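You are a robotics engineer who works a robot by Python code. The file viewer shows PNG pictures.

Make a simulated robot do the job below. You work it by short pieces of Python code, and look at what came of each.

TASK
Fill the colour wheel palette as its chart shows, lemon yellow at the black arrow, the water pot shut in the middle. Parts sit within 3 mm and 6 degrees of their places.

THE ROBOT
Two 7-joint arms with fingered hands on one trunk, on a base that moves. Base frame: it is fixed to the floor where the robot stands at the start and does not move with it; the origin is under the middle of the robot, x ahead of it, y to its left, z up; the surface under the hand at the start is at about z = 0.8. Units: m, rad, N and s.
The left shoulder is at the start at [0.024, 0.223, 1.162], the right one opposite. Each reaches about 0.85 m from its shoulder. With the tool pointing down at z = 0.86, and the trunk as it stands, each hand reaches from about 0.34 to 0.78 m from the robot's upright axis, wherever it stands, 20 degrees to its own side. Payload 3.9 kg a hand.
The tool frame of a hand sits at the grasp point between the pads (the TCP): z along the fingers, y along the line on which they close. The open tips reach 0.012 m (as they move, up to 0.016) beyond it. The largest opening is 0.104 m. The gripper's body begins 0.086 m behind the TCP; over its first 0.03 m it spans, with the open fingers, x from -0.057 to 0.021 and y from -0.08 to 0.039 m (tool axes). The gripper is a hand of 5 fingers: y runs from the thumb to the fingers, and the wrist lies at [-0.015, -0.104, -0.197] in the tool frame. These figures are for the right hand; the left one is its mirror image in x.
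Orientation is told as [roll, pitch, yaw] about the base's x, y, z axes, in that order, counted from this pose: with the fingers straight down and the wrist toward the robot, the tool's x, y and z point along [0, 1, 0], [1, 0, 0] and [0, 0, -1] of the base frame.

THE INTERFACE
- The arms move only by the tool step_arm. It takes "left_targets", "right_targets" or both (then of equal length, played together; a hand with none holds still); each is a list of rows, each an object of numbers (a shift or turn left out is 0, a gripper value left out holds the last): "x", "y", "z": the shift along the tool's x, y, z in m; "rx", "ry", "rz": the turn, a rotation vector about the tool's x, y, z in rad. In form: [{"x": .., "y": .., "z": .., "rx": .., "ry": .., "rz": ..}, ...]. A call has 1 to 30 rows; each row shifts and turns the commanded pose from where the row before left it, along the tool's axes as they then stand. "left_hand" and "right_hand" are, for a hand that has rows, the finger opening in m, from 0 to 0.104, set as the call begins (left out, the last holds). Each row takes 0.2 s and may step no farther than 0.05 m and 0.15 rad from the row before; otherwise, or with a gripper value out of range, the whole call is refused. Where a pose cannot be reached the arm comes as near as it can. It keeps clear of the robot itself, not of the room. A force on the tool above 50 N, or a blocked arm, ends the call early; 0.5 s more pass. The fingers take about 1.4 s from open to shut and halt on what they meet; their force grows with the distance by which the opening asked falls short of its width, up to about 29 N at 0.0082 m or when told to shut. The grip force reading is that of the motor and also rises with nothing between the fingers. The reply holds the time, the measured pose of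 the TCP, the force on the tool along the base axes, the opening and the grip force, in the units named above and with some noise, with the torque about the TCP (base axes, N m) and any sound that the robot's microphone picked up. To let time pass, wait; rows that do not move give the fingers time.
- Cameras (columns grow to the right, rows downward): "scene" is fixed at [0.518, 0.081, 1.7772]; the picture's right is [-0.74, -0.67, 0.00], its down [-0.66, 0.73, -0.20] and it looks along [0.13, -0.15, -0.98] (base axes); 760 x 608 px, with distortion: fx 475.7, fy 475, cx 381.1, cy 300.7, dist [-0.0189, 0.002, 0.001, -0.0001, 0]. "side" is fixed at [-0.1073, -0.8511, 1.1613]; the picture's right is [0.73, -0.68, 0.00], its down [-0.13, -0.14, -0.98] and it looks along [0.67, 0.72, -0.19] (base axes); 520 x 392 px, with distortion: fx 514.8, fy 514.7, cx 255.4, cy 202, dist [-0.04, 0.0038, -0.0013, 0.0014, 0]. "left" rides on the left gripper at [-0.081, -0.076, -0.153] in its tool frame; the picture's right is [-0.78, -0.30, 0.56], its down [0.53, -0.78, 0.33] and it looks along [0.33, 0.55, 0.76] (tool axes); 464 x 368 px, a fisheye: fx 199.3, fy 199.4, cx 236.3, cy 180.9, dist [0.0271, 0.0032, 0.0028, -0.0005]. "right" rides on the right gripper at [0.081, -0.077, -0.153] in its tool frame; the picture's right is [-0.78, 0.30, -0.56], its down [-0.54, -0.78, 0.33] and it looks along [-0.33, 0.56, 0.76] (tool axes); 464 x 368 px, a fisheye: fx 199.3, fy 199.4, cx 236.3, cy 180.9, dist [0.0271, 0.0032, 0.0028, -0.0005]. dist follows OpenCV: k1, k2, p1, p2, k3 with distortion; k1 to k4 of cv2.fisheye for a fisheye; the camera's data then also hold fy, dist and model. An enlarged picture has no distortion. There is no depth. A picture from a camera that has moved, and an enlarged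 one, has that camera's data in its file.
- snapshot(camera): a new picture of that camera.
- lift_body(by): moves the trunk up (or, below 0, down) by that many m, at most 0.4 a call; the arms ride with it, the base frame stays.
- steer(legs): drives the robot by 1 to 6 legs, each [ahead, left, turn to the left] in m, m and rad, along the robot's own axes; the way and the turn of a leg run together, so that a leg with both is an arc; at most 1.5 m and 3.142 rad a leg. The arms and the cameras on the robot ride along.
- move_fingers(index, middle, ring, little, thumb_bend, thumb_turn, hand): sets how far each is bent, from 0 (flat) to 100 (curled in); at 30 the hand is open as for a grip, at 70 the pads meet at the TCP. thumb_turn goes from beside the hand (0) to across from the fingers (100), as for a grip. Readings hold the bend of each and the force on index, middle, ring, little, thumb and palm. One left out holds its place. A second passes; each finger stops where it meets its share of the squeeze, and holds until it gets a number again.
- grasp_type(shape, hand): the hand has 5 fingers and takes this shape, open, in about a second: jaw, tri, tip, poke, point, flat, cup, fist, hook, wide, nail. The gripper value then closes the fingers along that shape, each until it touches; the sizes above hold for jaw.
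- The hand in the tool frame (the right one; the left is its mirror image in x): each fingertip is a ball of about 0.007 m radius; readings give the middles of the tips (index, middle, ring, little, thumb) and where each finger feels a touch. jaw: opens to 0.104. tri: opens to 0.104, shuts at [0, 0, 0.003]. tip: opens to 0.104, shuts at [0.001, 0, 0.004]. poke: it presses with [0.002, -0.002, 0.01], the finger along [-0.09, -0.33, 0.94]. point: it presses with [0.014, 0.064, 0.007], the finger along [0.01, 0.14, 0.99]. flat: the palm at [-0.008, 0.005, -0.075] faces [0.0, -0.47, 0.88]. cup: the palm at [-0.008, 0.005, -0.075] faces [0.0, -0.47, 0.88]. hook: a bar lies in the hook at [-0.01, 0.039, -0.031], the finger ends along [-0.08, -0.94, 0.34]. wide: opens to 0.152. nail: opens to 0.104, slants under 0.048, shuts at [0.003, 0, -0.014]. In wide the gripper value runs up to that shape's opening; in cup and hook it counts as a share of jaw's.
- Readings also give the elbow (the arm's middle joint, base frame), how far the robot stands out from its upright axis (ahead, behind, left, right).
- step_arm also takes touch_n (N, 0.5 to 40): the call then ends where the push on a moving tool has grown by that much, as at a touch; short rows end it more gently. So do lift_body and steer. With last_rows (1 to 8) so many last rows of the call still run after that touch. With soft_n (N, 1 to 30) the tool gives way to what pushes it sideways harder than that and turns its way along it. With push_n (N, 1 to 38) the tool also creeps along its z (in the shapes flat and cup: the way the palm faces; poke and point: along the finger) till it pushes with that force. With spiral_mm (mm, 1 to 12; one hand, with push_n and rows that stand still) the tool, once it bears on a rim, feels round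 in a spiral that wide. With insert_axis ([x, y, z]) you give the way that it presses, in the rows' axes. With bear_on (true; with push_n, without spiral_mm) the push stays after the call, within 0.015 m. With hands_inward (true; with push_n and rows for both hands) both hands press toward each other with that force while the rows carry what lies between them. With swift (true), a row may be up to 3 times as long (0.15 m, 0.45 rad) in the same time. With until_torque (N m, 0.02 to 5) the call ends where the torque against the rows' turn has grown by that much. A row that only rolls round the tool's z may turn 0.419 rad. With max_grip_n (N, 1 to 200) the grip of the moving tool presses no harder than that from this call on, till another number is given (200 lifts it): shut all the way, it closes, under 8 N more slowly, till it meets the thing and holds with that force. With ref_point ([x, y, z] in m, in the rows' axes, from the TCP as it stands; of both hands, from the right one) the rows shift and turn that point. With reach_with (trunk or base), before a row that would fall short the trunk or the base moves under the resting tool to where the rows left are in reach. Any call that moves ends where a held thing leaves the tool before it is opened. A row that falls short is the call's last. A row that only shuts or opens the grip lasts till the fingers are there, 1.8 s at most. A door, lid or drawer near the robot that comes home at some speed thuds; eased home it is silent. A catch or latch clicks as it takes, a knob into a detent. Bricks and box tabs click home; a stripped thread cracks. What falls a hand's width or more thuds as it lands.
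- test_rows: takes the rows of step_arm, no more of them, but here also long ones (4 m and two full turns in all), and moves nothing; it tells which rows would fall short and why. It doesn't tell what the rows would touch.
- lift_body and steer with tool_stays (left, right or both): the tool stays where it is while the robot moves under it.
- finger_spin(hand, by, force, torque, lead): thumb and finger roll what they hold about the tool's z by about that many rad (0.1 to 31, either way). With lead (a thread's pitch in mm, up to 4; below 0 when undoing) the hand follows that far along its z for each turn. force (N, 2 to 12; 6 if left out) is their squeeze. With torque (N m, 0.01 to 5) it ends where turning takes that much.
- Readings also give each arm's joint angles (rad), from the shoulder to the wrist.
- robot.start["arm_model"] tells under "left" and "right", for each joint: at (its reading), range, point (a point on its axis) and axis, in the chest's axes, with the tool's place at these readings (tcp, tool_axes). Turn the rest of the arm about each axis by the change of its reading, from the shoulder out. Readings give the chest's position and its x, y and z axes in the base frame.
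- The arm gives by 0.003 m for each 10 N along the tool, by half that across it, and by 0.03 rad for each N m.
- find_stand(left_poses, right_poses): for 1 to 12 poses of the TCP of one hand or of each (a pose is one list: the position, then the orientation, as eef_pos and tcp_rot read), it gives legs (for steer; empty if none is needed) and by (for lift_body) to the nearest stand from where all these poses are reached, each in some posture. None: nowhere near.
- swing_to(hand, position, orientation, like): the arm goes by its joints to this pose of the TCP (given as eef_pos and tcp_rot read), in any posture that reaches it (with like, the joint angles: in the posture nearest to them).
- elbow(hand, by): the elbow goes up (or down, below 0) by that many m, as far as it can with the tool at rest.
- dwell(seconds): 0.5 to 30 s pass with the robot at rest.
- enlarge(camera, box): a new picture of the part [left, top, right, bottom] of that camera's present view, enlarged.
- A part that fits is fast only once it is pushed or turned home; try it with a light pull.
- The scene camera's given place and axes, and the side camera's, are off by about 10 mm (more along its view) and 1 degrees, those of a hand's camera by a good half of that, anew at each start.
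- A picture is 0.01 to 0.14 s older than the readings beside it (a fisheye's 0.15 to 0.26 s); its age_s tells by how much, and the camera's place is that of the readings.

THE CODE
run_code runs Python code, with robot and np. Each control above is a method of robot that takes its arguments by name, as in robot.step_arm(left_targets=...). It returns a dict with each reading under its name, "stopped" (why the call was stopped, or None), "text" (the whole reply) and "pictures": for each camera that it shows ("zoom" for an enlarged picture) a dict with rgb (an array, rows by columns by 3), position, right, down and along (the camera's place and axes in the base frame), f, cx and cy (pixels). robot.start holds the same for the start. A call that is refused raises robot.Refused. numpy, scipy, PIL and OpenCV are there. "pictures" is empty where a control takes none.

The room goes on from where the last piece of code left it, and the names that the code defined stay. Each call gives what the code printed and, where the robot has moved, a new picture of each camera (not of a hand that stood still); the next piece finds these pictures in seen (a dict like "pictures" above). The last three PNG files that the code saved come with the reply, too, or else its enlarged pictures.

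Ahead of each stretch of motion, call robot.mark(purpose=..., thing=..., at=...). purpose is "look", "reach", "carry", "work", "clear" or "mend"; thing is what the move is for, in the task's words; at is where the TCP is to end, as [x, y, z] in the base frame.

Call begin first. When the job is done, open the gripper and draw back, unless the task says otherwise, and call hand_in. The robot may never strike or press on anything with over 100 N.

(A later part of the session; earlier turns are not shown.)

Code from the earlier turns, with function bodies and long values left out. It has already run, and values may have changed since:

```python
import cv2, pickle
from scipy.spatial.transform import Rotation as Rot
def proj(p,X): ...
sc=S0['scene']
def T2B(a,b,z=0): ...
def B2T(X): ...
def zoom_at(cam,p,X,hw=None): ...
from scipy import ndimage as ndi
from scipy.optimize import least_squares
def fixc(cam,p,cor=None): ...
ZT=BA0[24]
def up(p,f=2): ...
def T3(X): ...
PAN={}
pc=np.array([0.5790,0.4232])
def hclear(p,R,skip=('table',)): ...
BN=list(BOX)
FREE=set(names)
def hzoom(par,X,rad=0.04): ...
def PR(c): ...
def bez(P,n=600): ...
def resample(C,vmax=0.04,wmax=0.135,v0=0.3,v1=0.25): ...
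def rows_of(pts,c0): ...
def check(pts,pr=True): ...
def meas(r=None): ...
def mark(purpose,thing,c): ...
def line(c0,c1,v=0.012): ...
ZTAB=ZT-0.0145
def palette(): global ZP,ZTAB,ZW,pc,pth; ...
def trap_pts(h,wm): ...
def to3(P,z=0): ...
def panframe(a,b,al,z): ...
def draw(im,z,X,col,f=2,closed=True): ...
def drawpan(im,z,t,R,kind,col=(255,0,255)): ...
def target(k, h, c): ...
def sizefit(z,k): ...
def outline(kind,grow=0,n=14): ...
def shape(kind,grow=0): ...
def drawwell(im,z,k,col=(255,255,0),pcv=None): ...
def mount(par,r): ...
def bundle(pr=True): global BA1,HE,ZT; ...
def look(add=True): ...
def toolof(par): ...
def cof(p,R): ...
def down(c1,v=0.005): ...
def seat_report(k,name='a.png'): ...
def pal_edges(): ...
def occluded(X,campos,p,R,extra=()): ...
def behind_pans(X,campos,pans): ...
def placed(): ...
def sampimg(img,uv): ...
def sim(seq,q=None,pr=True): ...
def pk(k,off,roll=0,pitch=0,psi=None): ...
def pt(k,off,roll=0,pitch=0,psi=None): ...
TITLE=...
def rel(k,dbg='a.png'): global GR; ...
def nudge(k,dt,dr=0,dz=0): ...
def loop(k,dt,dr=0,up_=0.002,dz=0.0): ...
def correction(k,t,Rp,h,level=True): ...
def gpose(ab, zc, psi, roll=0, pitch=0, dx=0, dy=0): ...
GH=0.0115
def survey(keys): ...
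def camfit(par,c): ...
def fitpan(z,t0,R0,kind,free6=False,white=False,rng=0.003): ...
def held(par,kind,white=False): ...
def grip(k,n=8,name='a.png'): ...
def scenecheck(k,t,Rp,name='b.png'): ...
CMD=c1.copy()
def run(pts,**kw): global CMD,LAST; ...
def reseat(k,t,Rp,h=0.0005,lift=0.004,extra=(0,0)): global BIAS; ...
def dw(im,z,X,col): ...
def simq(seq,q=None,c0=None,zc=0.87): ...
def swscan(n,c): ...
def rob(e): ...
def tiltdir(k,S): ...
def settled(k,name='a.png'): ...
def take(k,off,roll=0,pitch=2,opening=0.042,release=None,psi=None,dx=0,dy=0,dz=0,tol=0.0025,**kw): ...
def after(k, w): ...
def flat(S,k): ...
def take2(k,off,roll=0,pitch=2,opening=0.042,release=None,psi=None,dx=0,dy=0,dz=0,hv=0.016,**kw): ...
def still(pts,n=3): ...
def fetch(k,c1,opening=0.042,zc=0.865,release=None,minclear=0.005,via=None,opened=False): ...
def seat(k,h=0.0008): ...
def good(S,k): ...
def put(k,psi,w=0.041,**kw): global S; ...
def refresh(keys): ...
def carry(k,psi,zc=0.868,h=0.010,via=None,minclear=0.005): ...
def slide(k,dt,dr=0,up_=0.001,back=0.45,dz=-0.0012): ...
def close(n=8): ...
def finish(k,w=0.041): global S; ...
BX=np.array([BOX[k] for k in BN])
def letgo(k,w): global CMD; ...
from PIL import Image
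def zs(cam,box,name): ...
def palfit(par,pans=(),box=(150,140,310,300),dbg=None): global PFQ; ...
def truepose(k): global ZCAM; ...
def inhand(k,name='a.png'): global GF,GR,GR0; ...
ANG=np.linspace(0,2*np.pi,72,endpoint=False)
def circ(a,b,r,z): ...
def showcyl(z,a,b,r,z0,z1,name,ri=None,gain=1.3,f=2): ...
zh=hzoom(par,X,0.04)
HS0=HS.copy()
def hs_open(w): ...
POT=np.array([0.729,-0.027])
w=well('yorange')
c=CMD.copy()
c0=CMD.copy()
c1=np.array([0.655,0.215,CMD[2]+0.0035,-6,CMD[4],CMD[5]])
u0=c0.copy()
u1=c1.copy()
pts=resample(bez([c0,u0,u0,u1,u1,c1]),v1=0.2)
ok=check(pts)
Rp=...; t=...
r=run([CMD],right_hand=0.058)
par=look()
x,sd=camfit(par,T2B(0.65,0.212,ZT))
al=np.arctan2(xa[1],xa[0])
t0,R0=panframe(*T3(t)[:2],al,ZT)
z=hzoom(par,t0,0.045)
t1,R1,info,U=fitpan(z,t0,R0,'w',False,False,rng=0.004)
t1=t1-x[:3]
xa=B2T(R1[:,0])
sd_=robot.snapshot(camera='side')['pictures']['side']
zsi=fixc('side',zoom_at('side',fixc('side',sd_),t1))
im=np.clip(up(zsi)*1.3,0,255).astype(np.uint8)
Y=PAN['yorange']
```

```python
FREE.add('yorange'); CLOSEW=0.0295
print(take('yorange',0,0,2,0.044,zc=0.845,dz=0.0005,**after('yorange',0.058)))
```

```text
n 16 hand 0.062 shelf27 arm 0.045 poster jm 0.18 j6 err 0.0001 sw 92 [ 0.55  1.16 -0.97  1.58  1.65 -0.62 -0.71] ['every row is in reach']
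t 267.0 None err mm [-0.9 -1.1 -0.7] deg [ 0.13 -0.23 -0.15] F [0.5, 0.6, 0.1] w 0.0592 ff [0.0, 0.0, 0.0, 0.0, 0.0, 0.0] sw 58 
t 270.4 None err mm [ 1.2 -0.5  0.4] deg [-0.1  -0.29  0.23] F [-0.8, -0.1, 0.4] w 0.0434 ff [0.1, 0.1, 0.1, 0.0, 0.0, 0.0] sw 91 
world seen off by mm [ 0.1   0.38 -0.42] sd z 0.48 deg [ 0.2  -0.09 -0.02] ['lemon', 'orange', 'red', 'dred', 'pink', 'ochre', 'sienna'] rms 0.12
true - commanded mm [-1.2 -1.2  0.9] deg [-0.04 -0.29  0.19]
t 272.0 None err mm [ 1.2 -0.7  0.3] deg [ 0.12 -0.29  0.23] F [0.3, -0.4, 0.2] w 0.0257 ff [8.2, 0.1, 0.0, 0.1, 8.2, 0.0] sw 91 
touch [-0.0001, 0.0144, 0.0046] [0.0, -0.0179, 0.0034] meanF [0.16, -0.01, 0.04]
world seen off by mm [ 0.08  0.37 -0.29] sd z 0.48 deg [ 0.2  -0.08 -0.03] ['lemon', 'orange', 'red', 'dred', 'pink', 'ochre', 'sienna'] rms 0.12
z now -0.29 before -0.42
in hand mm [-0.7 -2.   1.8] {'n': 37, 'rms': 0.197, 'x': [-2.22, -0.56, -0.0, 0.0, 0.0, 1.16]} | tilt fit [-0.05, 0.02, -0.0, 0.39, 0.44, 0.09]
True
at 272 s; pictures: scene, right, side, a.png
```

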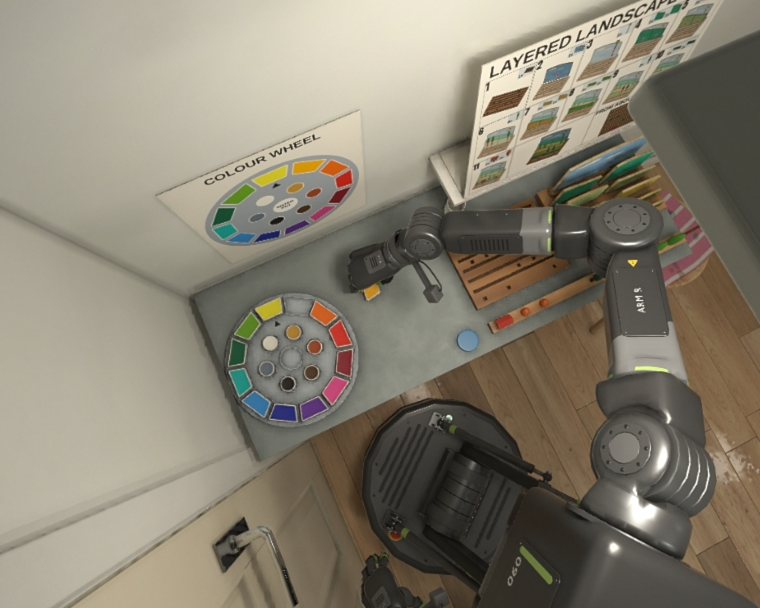

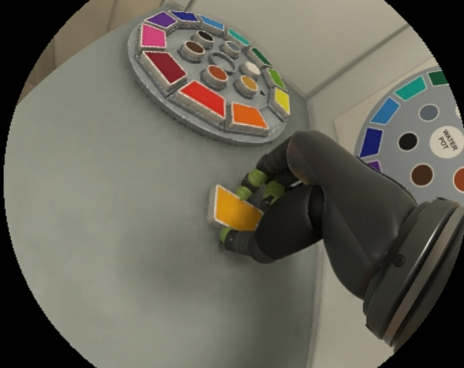

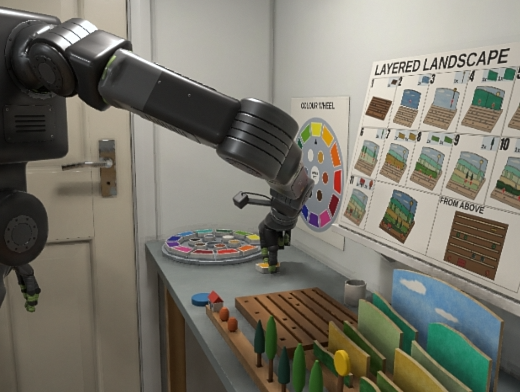

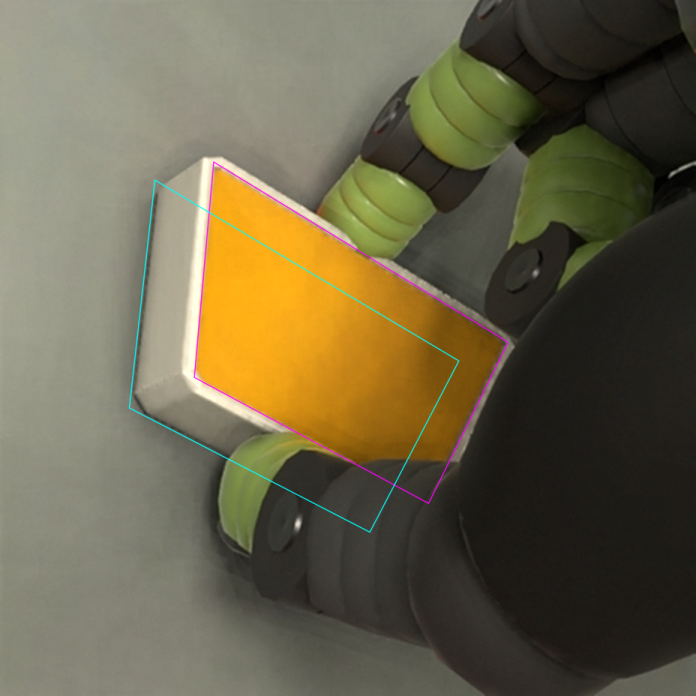

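```python
BIAS=0.0
print(put('yorange',-30,w=0.041))
```

```text
n 19 hand 0.065 poster27 arm 0.045 poster jm 0.19 j6 err 0.0001 sw 46 [ 0.76  0.31 -0.83  1.27  0.04 -1.8   1.73] ['every row is in reach']
t 277.1 None err mm [-0.2 -0.1 -1.4] deg [ 0.31  0.11 -0.17] F [0.5, -0.3, -0.3] w 0.0262 ff [7.9, 0.0, 0.0, 0.0, 8.0, 0.0] sw 46 
world seen off by mm [1.64 1.03 0.81] sd z 0.22 deg [-0.06  0.07 -0.03] ['lemon', 'lgreen', 'red', 'dred', 'dgreen', 'white', 'ochre', 'sienna'] rms 0.05
palette seen off by mm [1.61 1.21 0.77] deg [-0.06  0.07 -0.04] n 17 / 49
pan vs well mm [-0.7 -0.9  9.5] yaw -0.3 tilt 0.9 {'n': 42, 'rms': 0.093, 'x': [0.25, -0.2, -0.0, -0.48, -0.41, -0.56]}
corr mm [ 0.7  0.9 -8.5] deg [ 0.29 -0.    0.  ]
t 278.4 stopped in row 4 (right hand): the force on the tool changed by as much as was asked; the commanded pose now lies on the row's line, as far along as the tool got err mm [ 0.1 -0.6  1. ] deg [ 0.02  0.11 -0.17] F [-0.7, 0.4, -0.8] w 0.0262 ff [7.8, 0.0, 0.1, 0.0, 8.7, 0.1] sw 46 
world seen off by mm [ 2.11  1.84 -0.  ] sd z 0.25 deg [-0.02  0.04 -0.01] ['lemon', 'lgreen', 'dred', 'white', 'sienna'] rms 0.04
palette seen off by mm [ 2.    1.89 -0.01] deg [-0.02  0.04  0.  ] n 14 / 50
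pan vs well mm [-0.  -0.4  1.7] yaw -1.0 tilt 0.4 {'n': 41, 'rms': 0.114, 'x': [0.09, 0.08, -0.0, -0.02, -0.41, -1.28]}
radial, tangential: offset [ 0.2 -0.4] top leans deg [-0.3  0.4]
t 280.0 None err mm [ 0.7 -0.9  1.3] deg [ 0.02  0.11 -0.17] F [-0.1, 0.0, 0.0] w 0.0397 ff [0.1, 0.0, 0.0, 0.0, 0.0, 0.0] sw 46 
world seen off by mm [ 1.64  1.5  -0.86] sd z 0.24 deg [-0.03  0.01 -0.1 ] ['lemon', 'lgreen', 'red', 'dred', 'white', 'sienna'] rms 0.07
palette seen off by mm [ 1.51  1.5  -0.81] deg [-0.04  0.02 -0.07] n 17 / 49
{'n': 54, 'rms': 0.07, 'x': [0.28, 0.53, -0.0, 0.29, 0.49, 0.04]}
radial, tangential: offset [0.3 0.5] top leans deg [ 0.5 -0.3]
flat True
True
at 280 s; pictures: scene, right, side, b.png, a.png
```

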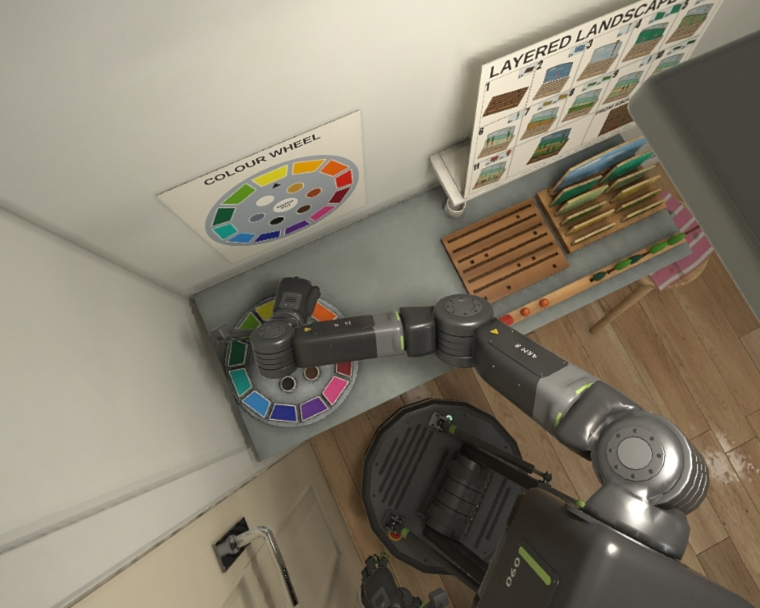

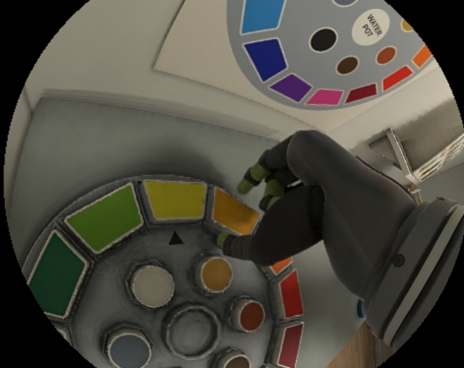

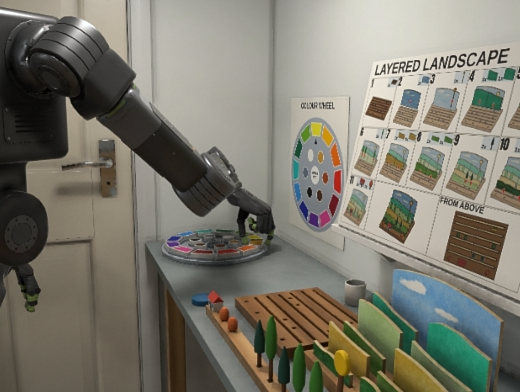

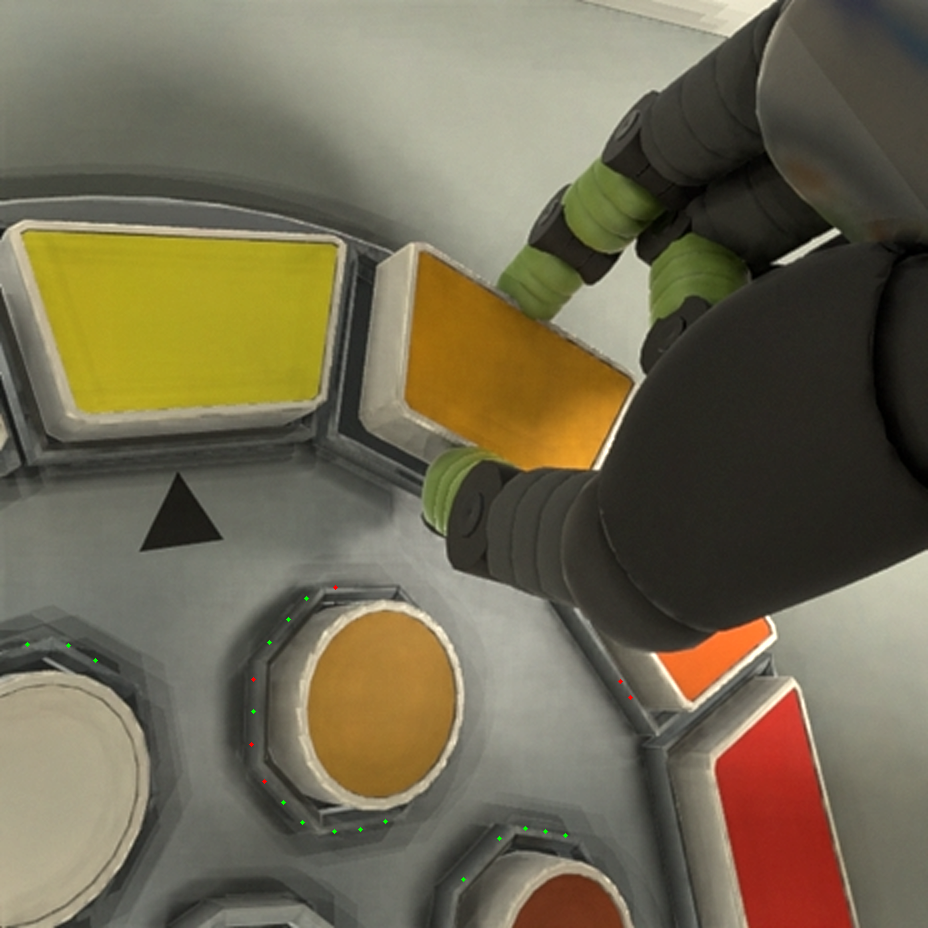

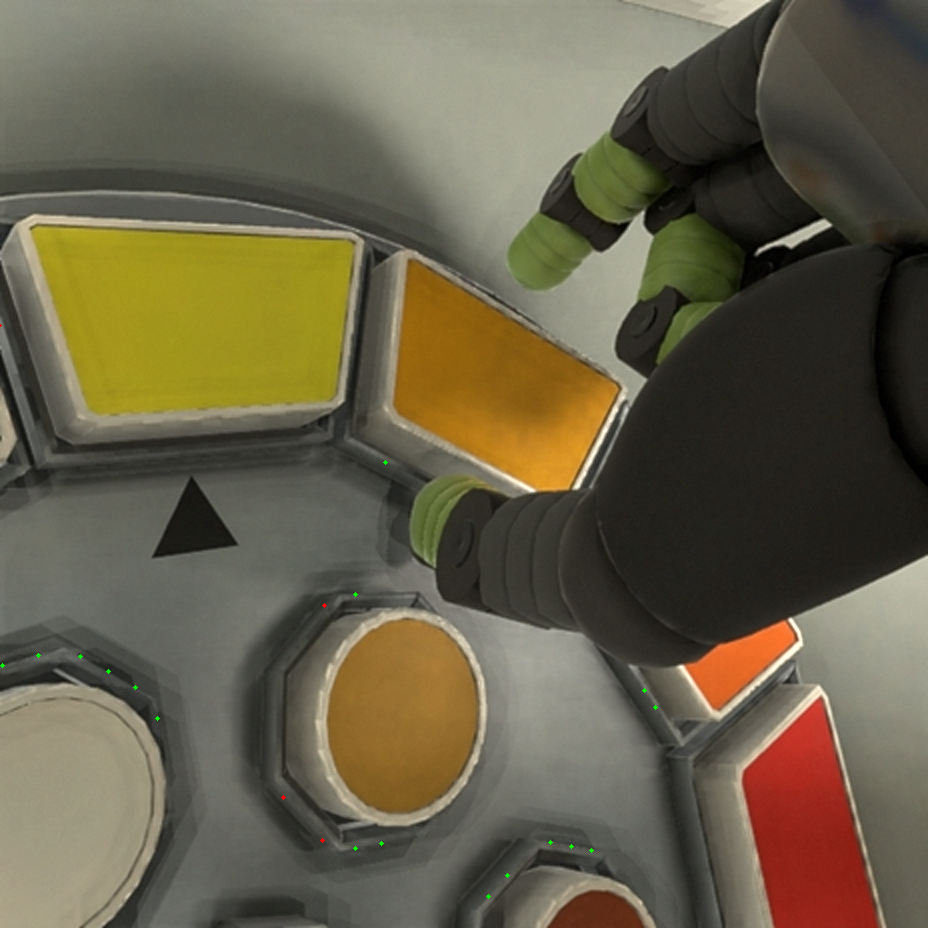

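```python
def seg(P,Q,n=12): return np.array([T2B(*(np.array(P)+(np.array(Q)-np.array(P))*t)) for t in np.linspace(0,1,n)])
def boxlines(a0,a1,b0,b1,z0,z1):
    L=[]
    for z in(z0,z1):
        C=[(a0,b0,z),(a0,b1,z),(a1,b1,z),(a1,b0,z)]; L+=[seg(C[i],C[(i+1)%4]) for i in range(4)]
    L+=[seg((a,b,z0),(a,b,z1)) for a in(a0,a1) for b in(b0,b1)]; return L
X=T2B(0.70,0.0,0.87)
zsn=fixc('scene',zoom_at('scene',fixc('scene',sc),X,1.3)); sd_=robot.snapshot(camera='side')['pictures']['side']; zsi=fixc('side',zoom_at('side',fixc('side',sd_),X,2.2))
for z,n in[(zsn,'a.png'),(zsi,'b.png')]:
    im=showcyl(z,*POT,0.02,ZTAB,ZTAB+0.0415,None)
    for L in boxlines(0.697,0.803,-0.1,0.016,0.935,0.949): draw(im,z,L,(255,0,0),2,False)
    for L in boxlines(0.51,0.68,-0.2,0.03,0.8,0.822): draw(im,z,L,(0,255,0),2,False)
    Image.fromarray(im).save(n)
```

```text
at 280 s; pictures: a.png, b.png
```

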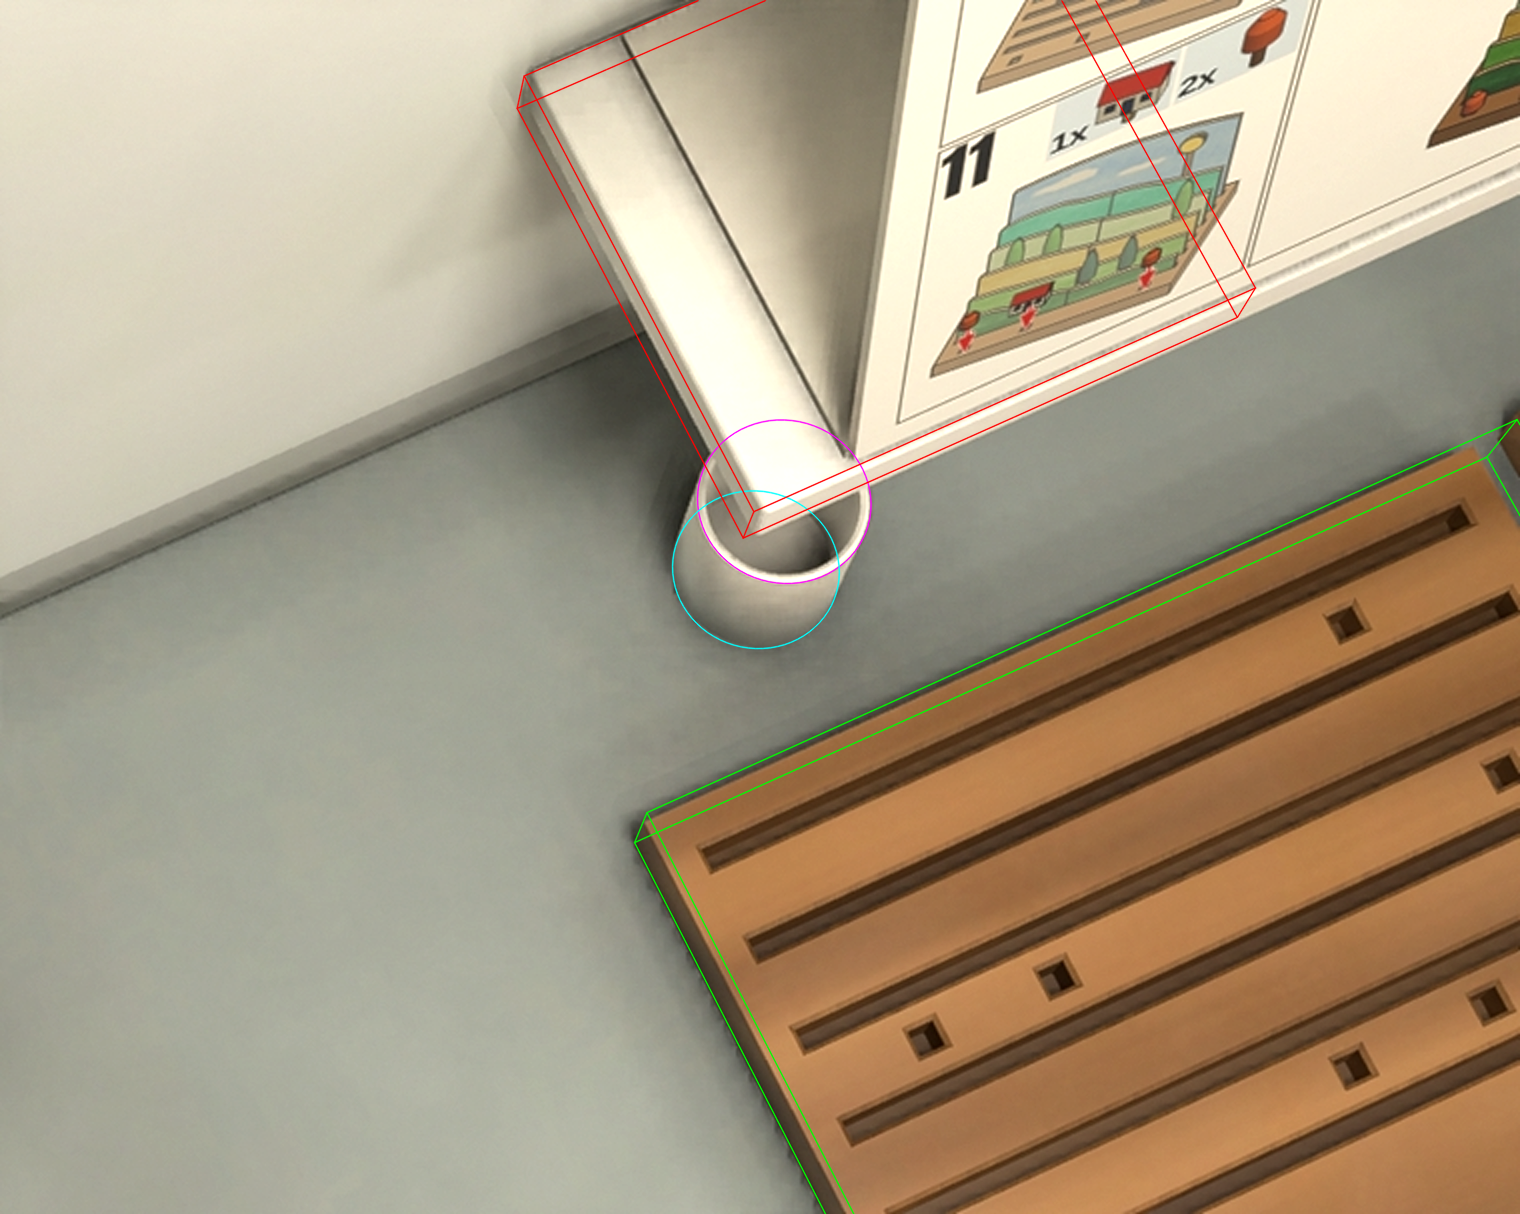

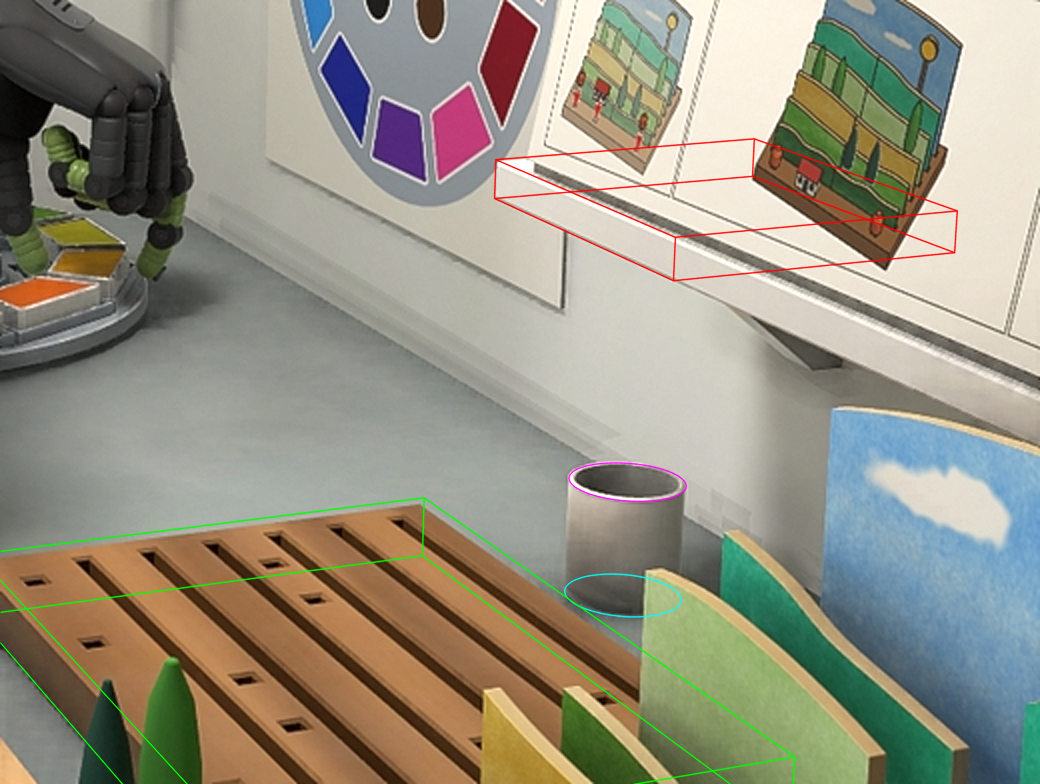

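```python
p,R=PR(CMD); z=fixc('side',zoom_at('side',fixc('side',sd_),p+R@[0,-0.02,-0.07],1.3)); im=np.clip(up(z)*1.6,0,255).astype(np.uint8)
for i,h in enumerate(hs_open(0.040)):
    Xs=p+R@h[:3]; uv=(proj(z,Xs)[0]+.5)*2-.5; rr=2*z['f']*h[3]/np.linalg.norm(Xs-z['position']); cv2.circle(im,tuple(np.round(uv).astype(int)),int(rr),(255,0,0),1); cv2.putText(im,str(i),tuple(np.round(uv).astype(int)),0,0.4,(255,255,0))
Image.fromarray(im).save('a.png')
BX[BN.index('board'),5]=0.8205; BX[BN.index('shelf'),3]=0.015
HS=hs_open(0.054)
for zt in(0.823,0.827):
  print(zt)
  for psi in range(10,71,10):
    s='%4d '%psi
    for roll in range(44,65,4):
        c=gpose(POT,zt,psi,roll,1)
        h=hclear(*PR(c),skip=()); h2=hclear(*PR(c),skip=('table','board')); s+=' |%3.0f%s%-2d %3.0f%s%-2d'%(h[0]*1e3,h[1][:2],h[2],h2[0]*1e3,h2[1][:2],h2[2])
    print(s)
```

```text
0.823
  10  |-10sh24 -10sh24 | -2sh24  -2sh24 |  5sh23   5sh23 |  4bo4   12sh23 |  3bo4   19sh22 | -8ta28  24sh22
  20  | -6sh23  -6sh23 | -3sh23  -3sh23 |  3sh23   3sh23 |  4bo4   10sh23 |  3bo4   17sh23 | -8ta28  24sh23
  30  | -6sh23  -6sh23 | -3sh23  -3sh23 |  2sh23   2sh23 |  4bo4    7sh23 |  3bo4   14sh23 | -8ta28  21sh23
  40  | -6sh23  -6sh23 | -3sh23  -3sh23 |  1sh23   1sh23 |  5bo4    7sh23 |  3bo4   14sh23 | -8ta28  21sh23
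  50  | -6sh23  -6sh23 | -1sh23  -1sh23 |  4sh23   4sh23 | -2bo28  10sh23 |-15bo28  17sh23 |-28bo28  22sh22
  60  | -5sh23  -5sh23 |  1sh23   1sh23 |  7sh23   7sh23 | -2bo28  14sh22 |-15bo28  17sh22 |-28bo28  17ho28
  70  | -3sh23  -3sh23 |  3sh23   3sh23 | 10sh23  10sh23 | -2bo28  14sh22 |-15bo28  17ho28 |-28bo28  17ho28
0.827
  10  |-10sh23 -10sh23 | -5sh23  -5sh23 |  1sh23   1sh23 |  7bo3    9sh23 |  7bo4   15sh22 | -4ta28  21sh22
  20  |-10sh23 -10sh23 | -6sh23  -6sh23 | -0sh23  -0sh23 |  7sh23   7sh23 |  6bo4   14sh23 | -4ta28  21sh22
  30  |-10sh23 -10sh23 | -7sh23  -7sh23 | -2sh23  -2sh23 |  4sh23   4sh23 |  7bo4   11sh23 | -4ta28  18sh23
  40  |-10sh23 -10sh23 | -7sh23  -7sh23 | -2sh23  -2sh23 |  4sh23   4sh23 |  7bo28  10sh23 | -4ta28  18sh23
  50  |-10sh23 -10sh23 | -5sh23  -5sh23 |  1sh23   1sh23 |  2bo28   7sh23 |-11bo28  14sh22 |-24bo28  18sh22
  60  | -8sh23  -8sh23 | -2sh23  -2sh23 |  5sh23   5sh23 |  2bo28  10sh22 |-11bo28  13sh22 |-24bo28  17ho28
  70  | -6sh23  -6sh23 |  1sh23   1sh23 |  7sh22   7sh22 |  2bo28  10sh22 |-11bo28  15sh22 |-24bo28  17ho28
at 280 s; pictures: a.png
```

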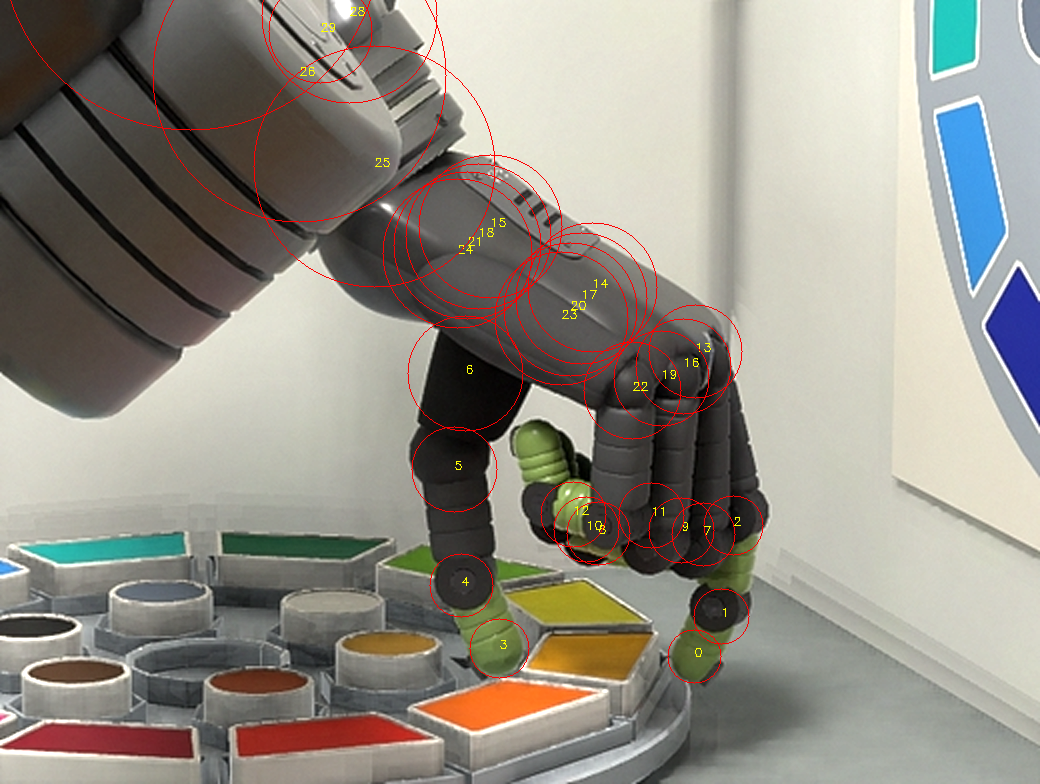

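```python
RP,HP=0.020,0.0415
def cylpts(z,t,R,r,h,rim=True,bottom=True,top=True,sides=True):
    # t: middle of the bottom. returns local points, local outward shift direction, kind
    o=R.T@(z['position']-t); ph=np.arctan2(o[1],o[0]); al=np.arccos(min(1,r/np.hypot(o[0],o[1]))); P=[];K=[];TG=[]
    e=lambda a:np.array([np.cos(a),np.sin(a),0]); tg=lambda a:np.array([-np.sin(a),np.cos(a),0]); ez=np.array([0,0,1.])
    if sides:
        for sgn in(-1,1):
            for zz in np.linspace(0.1,0.9,10)*h: P.append(r*e(ph+sgn*al)+zz*ez); TG.append(ez); K.append(0)
    if bottom:
        for a in np.linspace(-al,al,20)*0.9+ph: P.append(r*e(a)); TG.append(tg(a)); K.append(1)
    if top:
        el=np.arctan2(o[2]-h,np.hypot(o[0],o[1]))
        if rim and el>0.12:
            for a in np.linspace(0,2*np.pi,48,endpoint=False): P.append((r-0.001)*e(a)+h*ez); TG.append(tg(a)); K.append(2)
        else:
            for a in (np.linspace(al,2*np.pi-al,24)[1:-1] if el>0 else np.linspace(-al,al,24)[1:-1])+ph: P.append(r*e(a)+h*ez); TG.append(tg(a)); K.append(3)
    return np.array(P),np.array(TG),np.array(K)
def fitcyl(views,t0,R0,r=RP,h=HP,sig=(4e-3,4e-3,1e-5,1e-5,1e-5,1e-6,1e-6),occ=None,name=None,rngs=(0.003,0.0015,0.0008),hide=None,**kw):
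    sig=np.array(sig); x=np.zeros(7); imgs=[cv2.GaussianBlur(z['rgb'].astype(np.float32),(0,0),0.7) for z in views]
    fr=lambda x:(t0+x[:3],Rot.from_rotvec([x[3],x[4],0]).as_matrix()@R0,r+x[5],h+x[6])
    for it,rg in enumerate(rngs):
        M=[]
        for z,img in zip(views,imgs):
            t,R,r_,h_=fr(x); P,TG,K=cylpts(z,t,R,r_,h_,**kw); X=P@R.T+t; uv=proj(z,X); d=proj(z,X+TG@R.T*1e-4)-uv; d/=np.linalg.norm(d,axis=1)[:,None]; n=np.c_[-d[:,1],d[:,0]]
            k=z['f']/np.linalg.norm(t-z['position']); s=np.arange(-rg-0.001,rg+0.001,0.00005); I=sampimg(img,uv[:,None]+n[:,None]*s[None,:,None]*k); L=np.log(I+10)
            g=np.linalg.norm(ndi.gaussian_filter1d(L,4,axis=1,order=1),axis=2)*20; g2=-ndi.gaussian_filter1d(L.mean(2),8,axis=1,order=2)*400
            g[K==2]=g2[K==2]; g=g*np.exp(-0.5*(s/(1.2*rg))**2); g[:,:20]=0; g[:,-20:]=0; j=g.argmax(1); ii=np.arange(len(j)); ok=(g[ii,j]>0.08)&(j>20)&(j<len(s)-21)&(uv>8).all(1)&(uv[:,0]<img.shape[1]-8)&(uv[:,1]<img.shape[0]-8)
            if occ is not None: ok&=~occ(X,z['position'])
            M.append((uv+n*s[j][:,None]*k,n,ok,k))
        def res(x):
            o=[]
            for z,(U,n,ok,k) in zip(views,M):
                t,R,r_,h_=fr(x); P=cylpts(z,t,R,r_,h_,**kw)[0]
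                if len(P)!=len(U): P=np.resize(P,(len(U),3))
                o.append((((proj(z,P@R.T+t)-U)*n).sum(1)/k)[ok])
            return np.concatenate(o)
        so=least_squares(lambda x:np.r_[rob(res(x)/(2e-4 if it else 6e-4)),x/sig],x,x_scale=sig); x=so.x
    e=res(x)*1e3; t,R,r_,h_=fr(x); sd=np.sqrt(np.diag(np.linalg.inv(so.jac.T@so.jac)))
    if name:
        i0=0; ims=[]
        for z,(U,n,ok,k) in zip(views,M):
            im=np.clip(up(z)*1.35,0,255).astype(np.uint8); C=np.c_[np.cos(ANG),np.sin(ANG),0*ANG]*r_
            draw(im,z,C@R.T+t,(0,255,255)); draw(im,z,(C+[0,0,h_])@R.T+t,(255,0,255))
            for u,ee in zip(U[ok],e[i0:]): cv2.circle(im,tuple(np.round((u+.5)*2-.5).astype(int)),2,(0,255,0) if abs(ee)<0.3 else (255,0,0),-1)
            i0+=ok.sum(); c=((proj(z,t+R[:,2]*h_/2)[0]+.5)*2).astype(int); hw=int(k*2*0.045); im=cv2.getRectSubPix(im,(2*hw,2*hw),(float(c[0]),float(c[1]))); ims.append(cv2.resize(im,(600,600),interpolation=cv2.INTER_AREA if hw>300 else cv2.INTER_CUBIC))
        Image.fromarray(np.hstack(ims)).save(name)
    print('cyl',np.round(T3(t),4),'lean deg',np.round(np.degrees(B2T(R[:,2])),1),'r %.2f h %.2f'%(r_*1e3,h_*1e3),'n',(abs(e)<0.3).sum(),'/',len(e),'sd',np.round(sd[:3]*1e3,2),np.round(np.degrees(sd[3:5]),1))
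    return t,R,r_,h_
def fixed_view(cam,X,hw=None):
    p=sc if cam=='scene' else sd_
    return fixc(cam,zoom_at(cam,fixc(cam,p),X,hw))
X=T2B(*POT,ZTAB); vs=fixed_view('scene',X+[0,0,0.02]); vd=fixed_view('side',X+[0,0,0.02])
fitcyl([vs],X,np.eye(3),sig=(4e-3,4e-3,1e-5,1e-5,1e-5,1e-3,2e-3),name='a.png')
fitcyl([vd],X,np.eye(3),sig=(4e-3,4e-3,1e-3,1e-5,1e-5,1e-3,2e-3),name='b.png')
fitcyl([zh],X,np.eye(3),sig=(4e-3,4e-3,1e-3,1e-5,1e-5,1e-3,2e-3),name='c.png')
HS=hs_open(0.054)
def potpath(psi,roll,pitch,zt,back=0.075,rise=0.022):
    g=gpose(POT,zt,psi,roll,pitch); pre=g.copy(); pre[1]+=back; pre[0]-=0.004; pre[2]+=rise; return g,pre
for psi,roll,pitch in[(10,58,0),(15,58,0),(20,58,0),(15,60,-1),(5,57,0)]:
    g,pre=potpath(psi,roll,pitch,0.826); print(psi,roll,[ '%.0f%s%d'%(h[0]*1e3,h[1][:2],h[2]) for h in [hclear(*PR(g+(pre-g)*t),skip=()) for t in np.linspace(0,1,9)]])
    simq([('pre',pre),('well',gpose(pc,ZP+0.0263,60,roll,pitch))],zc=0.885)
```

```text
cyl [ 0.7296 -0.0271  0.7997] lean deg [-0.  0.] r 20.13 h 39.91 n 49 / 73 sd [0.05 0.1  0.01] [0. 0.]
cyl [ 0.7284 -0.0276  0.7996] lean deg [-0. -0.] r 19.45 h 42.23 n 68 / 79 sd [1.78 1.25 0.84] [0. 0.]
cyl [ 0.7289 -0.024   0.7996] lean deg [ 0. -0.] r 19.81 h 41.70 n 76 / 86 sd [0.12 1.61 0.89] [0. 0.]
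10 58 ['7bo4', '8bo3', '9bo3', '11bo3', '12bo3', '14bo3', '17bo3', '19bo3', '24bo3']
           pre   10 n 13 hand 0.024 board3 arm 0.096 poster jm 0.06 j6 err 0.0001 sw 87 [ 0.65  0.97 -1.18  1.61  0.04 -1.75  0.87]
          well   60 n 14 hand 0.033 back1 arm 0.069 handle jm 0.13 j6 err 0.0000 sw 67 [ 0.82  0.32 -1.51  1.55 -0.25 -1.64  0.6 ]
15 58 ['6bo4', '8bo3', '10bo3', '11bo3', '13bo3', '15bo3', '17bo3', '19bo3', '23bo3']
           pre   15 n 14 hand 0.023 board3 arm 0.099 poster jm 0.08 j6 err 0.0001 sw 89 [ 0.63  1.01 -1.2   1.67  0.   -1.7   0.86]
          well   60 n 14 hand 0.033 board3 arm 0.069 handle jm 0.17 j6 err 0.0000 sw 66 [ 0.81  0.32 -1.49  1.55 -0.27 -1.64  0.59]
20 58 ['6bo4', '9bo4', '10bo3', '12bo3', '13bo3', '15bo3', '17bo3', '19bo3', '22bo3']
           pre   20 n 14 hand 0.022 board3 arm 0.099 sheets jm 0.09 j6 err 0.0001 sw 92 [ 0.61  1.05 -1.21  1.72 -0.03 -1.64  0.85]
          well   60 n 14 hand 0.033 board3 arm 0.069 handle jm 0.20 j6 err 0.0000 sw 65 [ 0.8   0.32 -1.47  1.55 -0.28 -1.63  0.57]
15 60 ['6bo4', '8bo3', '10bo3', '11bo3', '13bo3', '15bo3', '17bo3', '19bo3', '23bo3']
           pre   15 n 14 hand 0.023 board3 arm 0.099 poster jm 0.07 j6 err 0.0001 sw 89 [ 0.65  0.99 -1.22  1.64  0.   -1.73  0.85]
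          well   60 n 14 hand 0.034 board3 arm 0.064 handle jm 0.14 j6 err 0.0000 sw 67 [ 0.82  0.3  -1.51  1.52 -0.27 -1.66  0.58]
5 57 ['7bo3', '8bo3', '9bo3', '10bo3', '12bo3', '14bo3', '16bo3', '19bo3', '25bo3']
           pre    5 n 13 hand 0.025 board3 arm 0.093 poster jm 0.05 j6 err 0.0001 sw 85 [ 0.66  0.94 -1.15  1.56  0.07 -1.79  0.89]
          well   60 n 14 hand 0.031 back1 arm 0.070 handle jm 0.10 j6 err 0.0000 sw 68 [ 0.83  0.33 -1.51  1.56 -0.23 -1.63  0.61]
at 280 s; pictures: a.png, b.png, c.png
```

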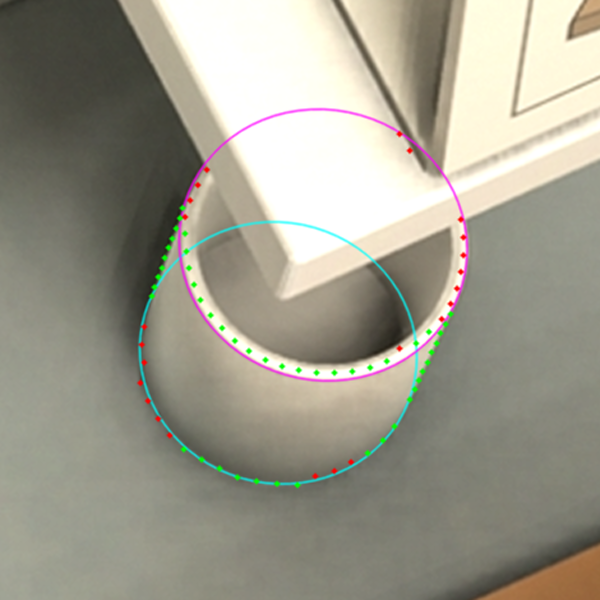

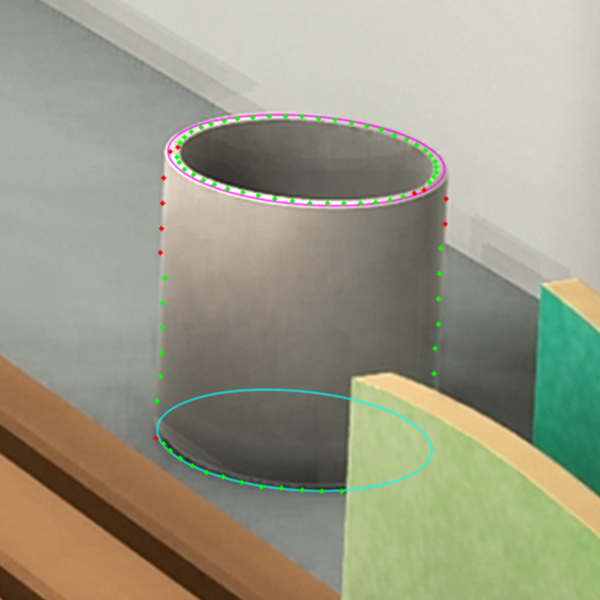

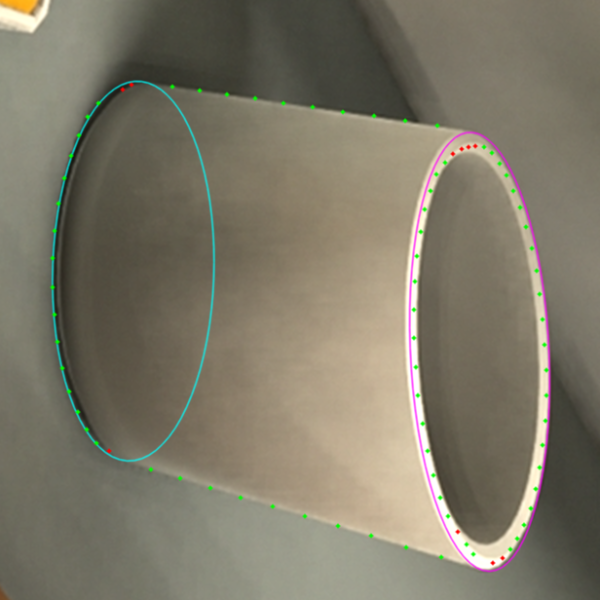

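```python
POT=np.array([0.729,-0.0265]); HP=0.042; TITLE['pot']='water pot'; TITLE['lid']='lid of the water pot'
g,pre=potpath(18,58,0,0.8268); g[:2]+=[0.0008,0.0005]; L=g+(pre-g)*0.42; pre2=g+(pre-g)*1.6
c0=CMD.copy(); u0=c0.copy(); u0[2]=0.878; m=np.array([0.69,0.22,0.885,20,25,1.])
pts=resample(bez([c0,u0,u0,m,pre2,pre2,L]),v1=0.2); ok=check(pts)
print(np.round(np.array(pts),3))
if ok[2] and ok[0]>0.008 and ok[1]>0.02:
    n=next(i for i,c in enumerate(pts) if c[2]>c0[2]+0.017)+1
    mark('clear',TITLE['yorange'],pts[n-1]); r=run(pts[:n])
    mark('reach',TITLE['pot'],g); r=run(still(pts[n:],2),right_hand=0.054)
    par=look(); p,R=toolof(par); X=T2B(*POT,ZTAB); zh=hzoom(par,X+[0,0,0.02],0.06)
    occ=lambda X,cp:occluded(X,cp,p,R)
    t,Rp,_,_=fitcyl([zh],X,np.eye(3),RP,HP,sig=(3e-3,3e-3,2e-3,1e-5,1e-5,1e-6,1e-6),occ=occ,name='a.png')
    print('in tool',R.T@(t+[0,0,0.0268]-p),'tool',cof(p,R))
    vd=fixed_view('side',T2B(0.71,0.01,0.88),1.8); Image.fromarray(np.clip(up(vd)*1.3,0,255).astype(np.uint8)).save('b.png')
```

```text
n 16 hand 0.013 board3 arm 0.099 sheets jm 0.15 j6 err 0.0001 sw 98 [ 0.57  1.12 -1.22  1.7  -0.01 -1.57  0.92] ['every row is in reach']
[[  0.678   0.365   0.841 -30.855   0.041   1.998]
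 [  0.678   0.357   0.861 -28.323   1.507   1.942]
 [  0.681   0.337   0.869 -22.775   5.194   1.803]
 [  0.684   0.315   0.873 -16.869   9.653   1.64 ]
 [  0.687   0.291   0.875 -11.214  14.428   1.468]
 [  0.69    0.266   0.875  -5.822  19.497   1.288]
 [  0.694   0.24    0.875  -0.718  24.856   1.1  ]
 [  0.699   0.213   0.874   4.059  30.507   0.905]
 [  0.703   0.184   0.872   8.447  36.465   0.703]
 [  0.709   0.154   0.869  12.354  42.748   0.493]
 [  0.714   0.119   0.864  15.61   49.382   0.275]
 [  0.72    0.082   0.858  17.526  55.053   0.092]
 [  0.724   0.052   0.851  17.964  57.415   0.018]
 [  0.725   0.03    0.844  18.     57.939   0.002]
 [  0.726   0.015   0.84   18.     57.998   0.   ]
 [  0.727   0.008   0.838  18.     58.      0.   ]]
t 280.9 None err mm [0.1 0.4 1.1] deg [-0.12  0.21 -0.22] F [-0.5, -0.4, 0.4] w 0.0397 ff [0.0, 0.0, 0.1, 0.0, 0.0, 0.1] sw 47 
t 284.9 None err mm [-0.2  1.1 -1.3] deg [ 0.13 -0.19 -0.54] F [0.1, 0.4, 0.1] w 0.052 ff [0.0, 0.0, 0.0, 0.1, 0.0, 0.0] sw 97 
cyl [ 0.732  -0.0294  0.7985] lean deg [ 0. -0.] r 20.00 h 42.00 n 30 / 40 sd [0.13 0.37 0.07] [0. 0.]
in tool [-0.0093 -0.0061  0.0378] tool [ 0.7266  0.0076  0.8376 18.2017 57.7415 -0.5004]
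at 285 s; pictures: scene, right, side, a.png, b.png
```

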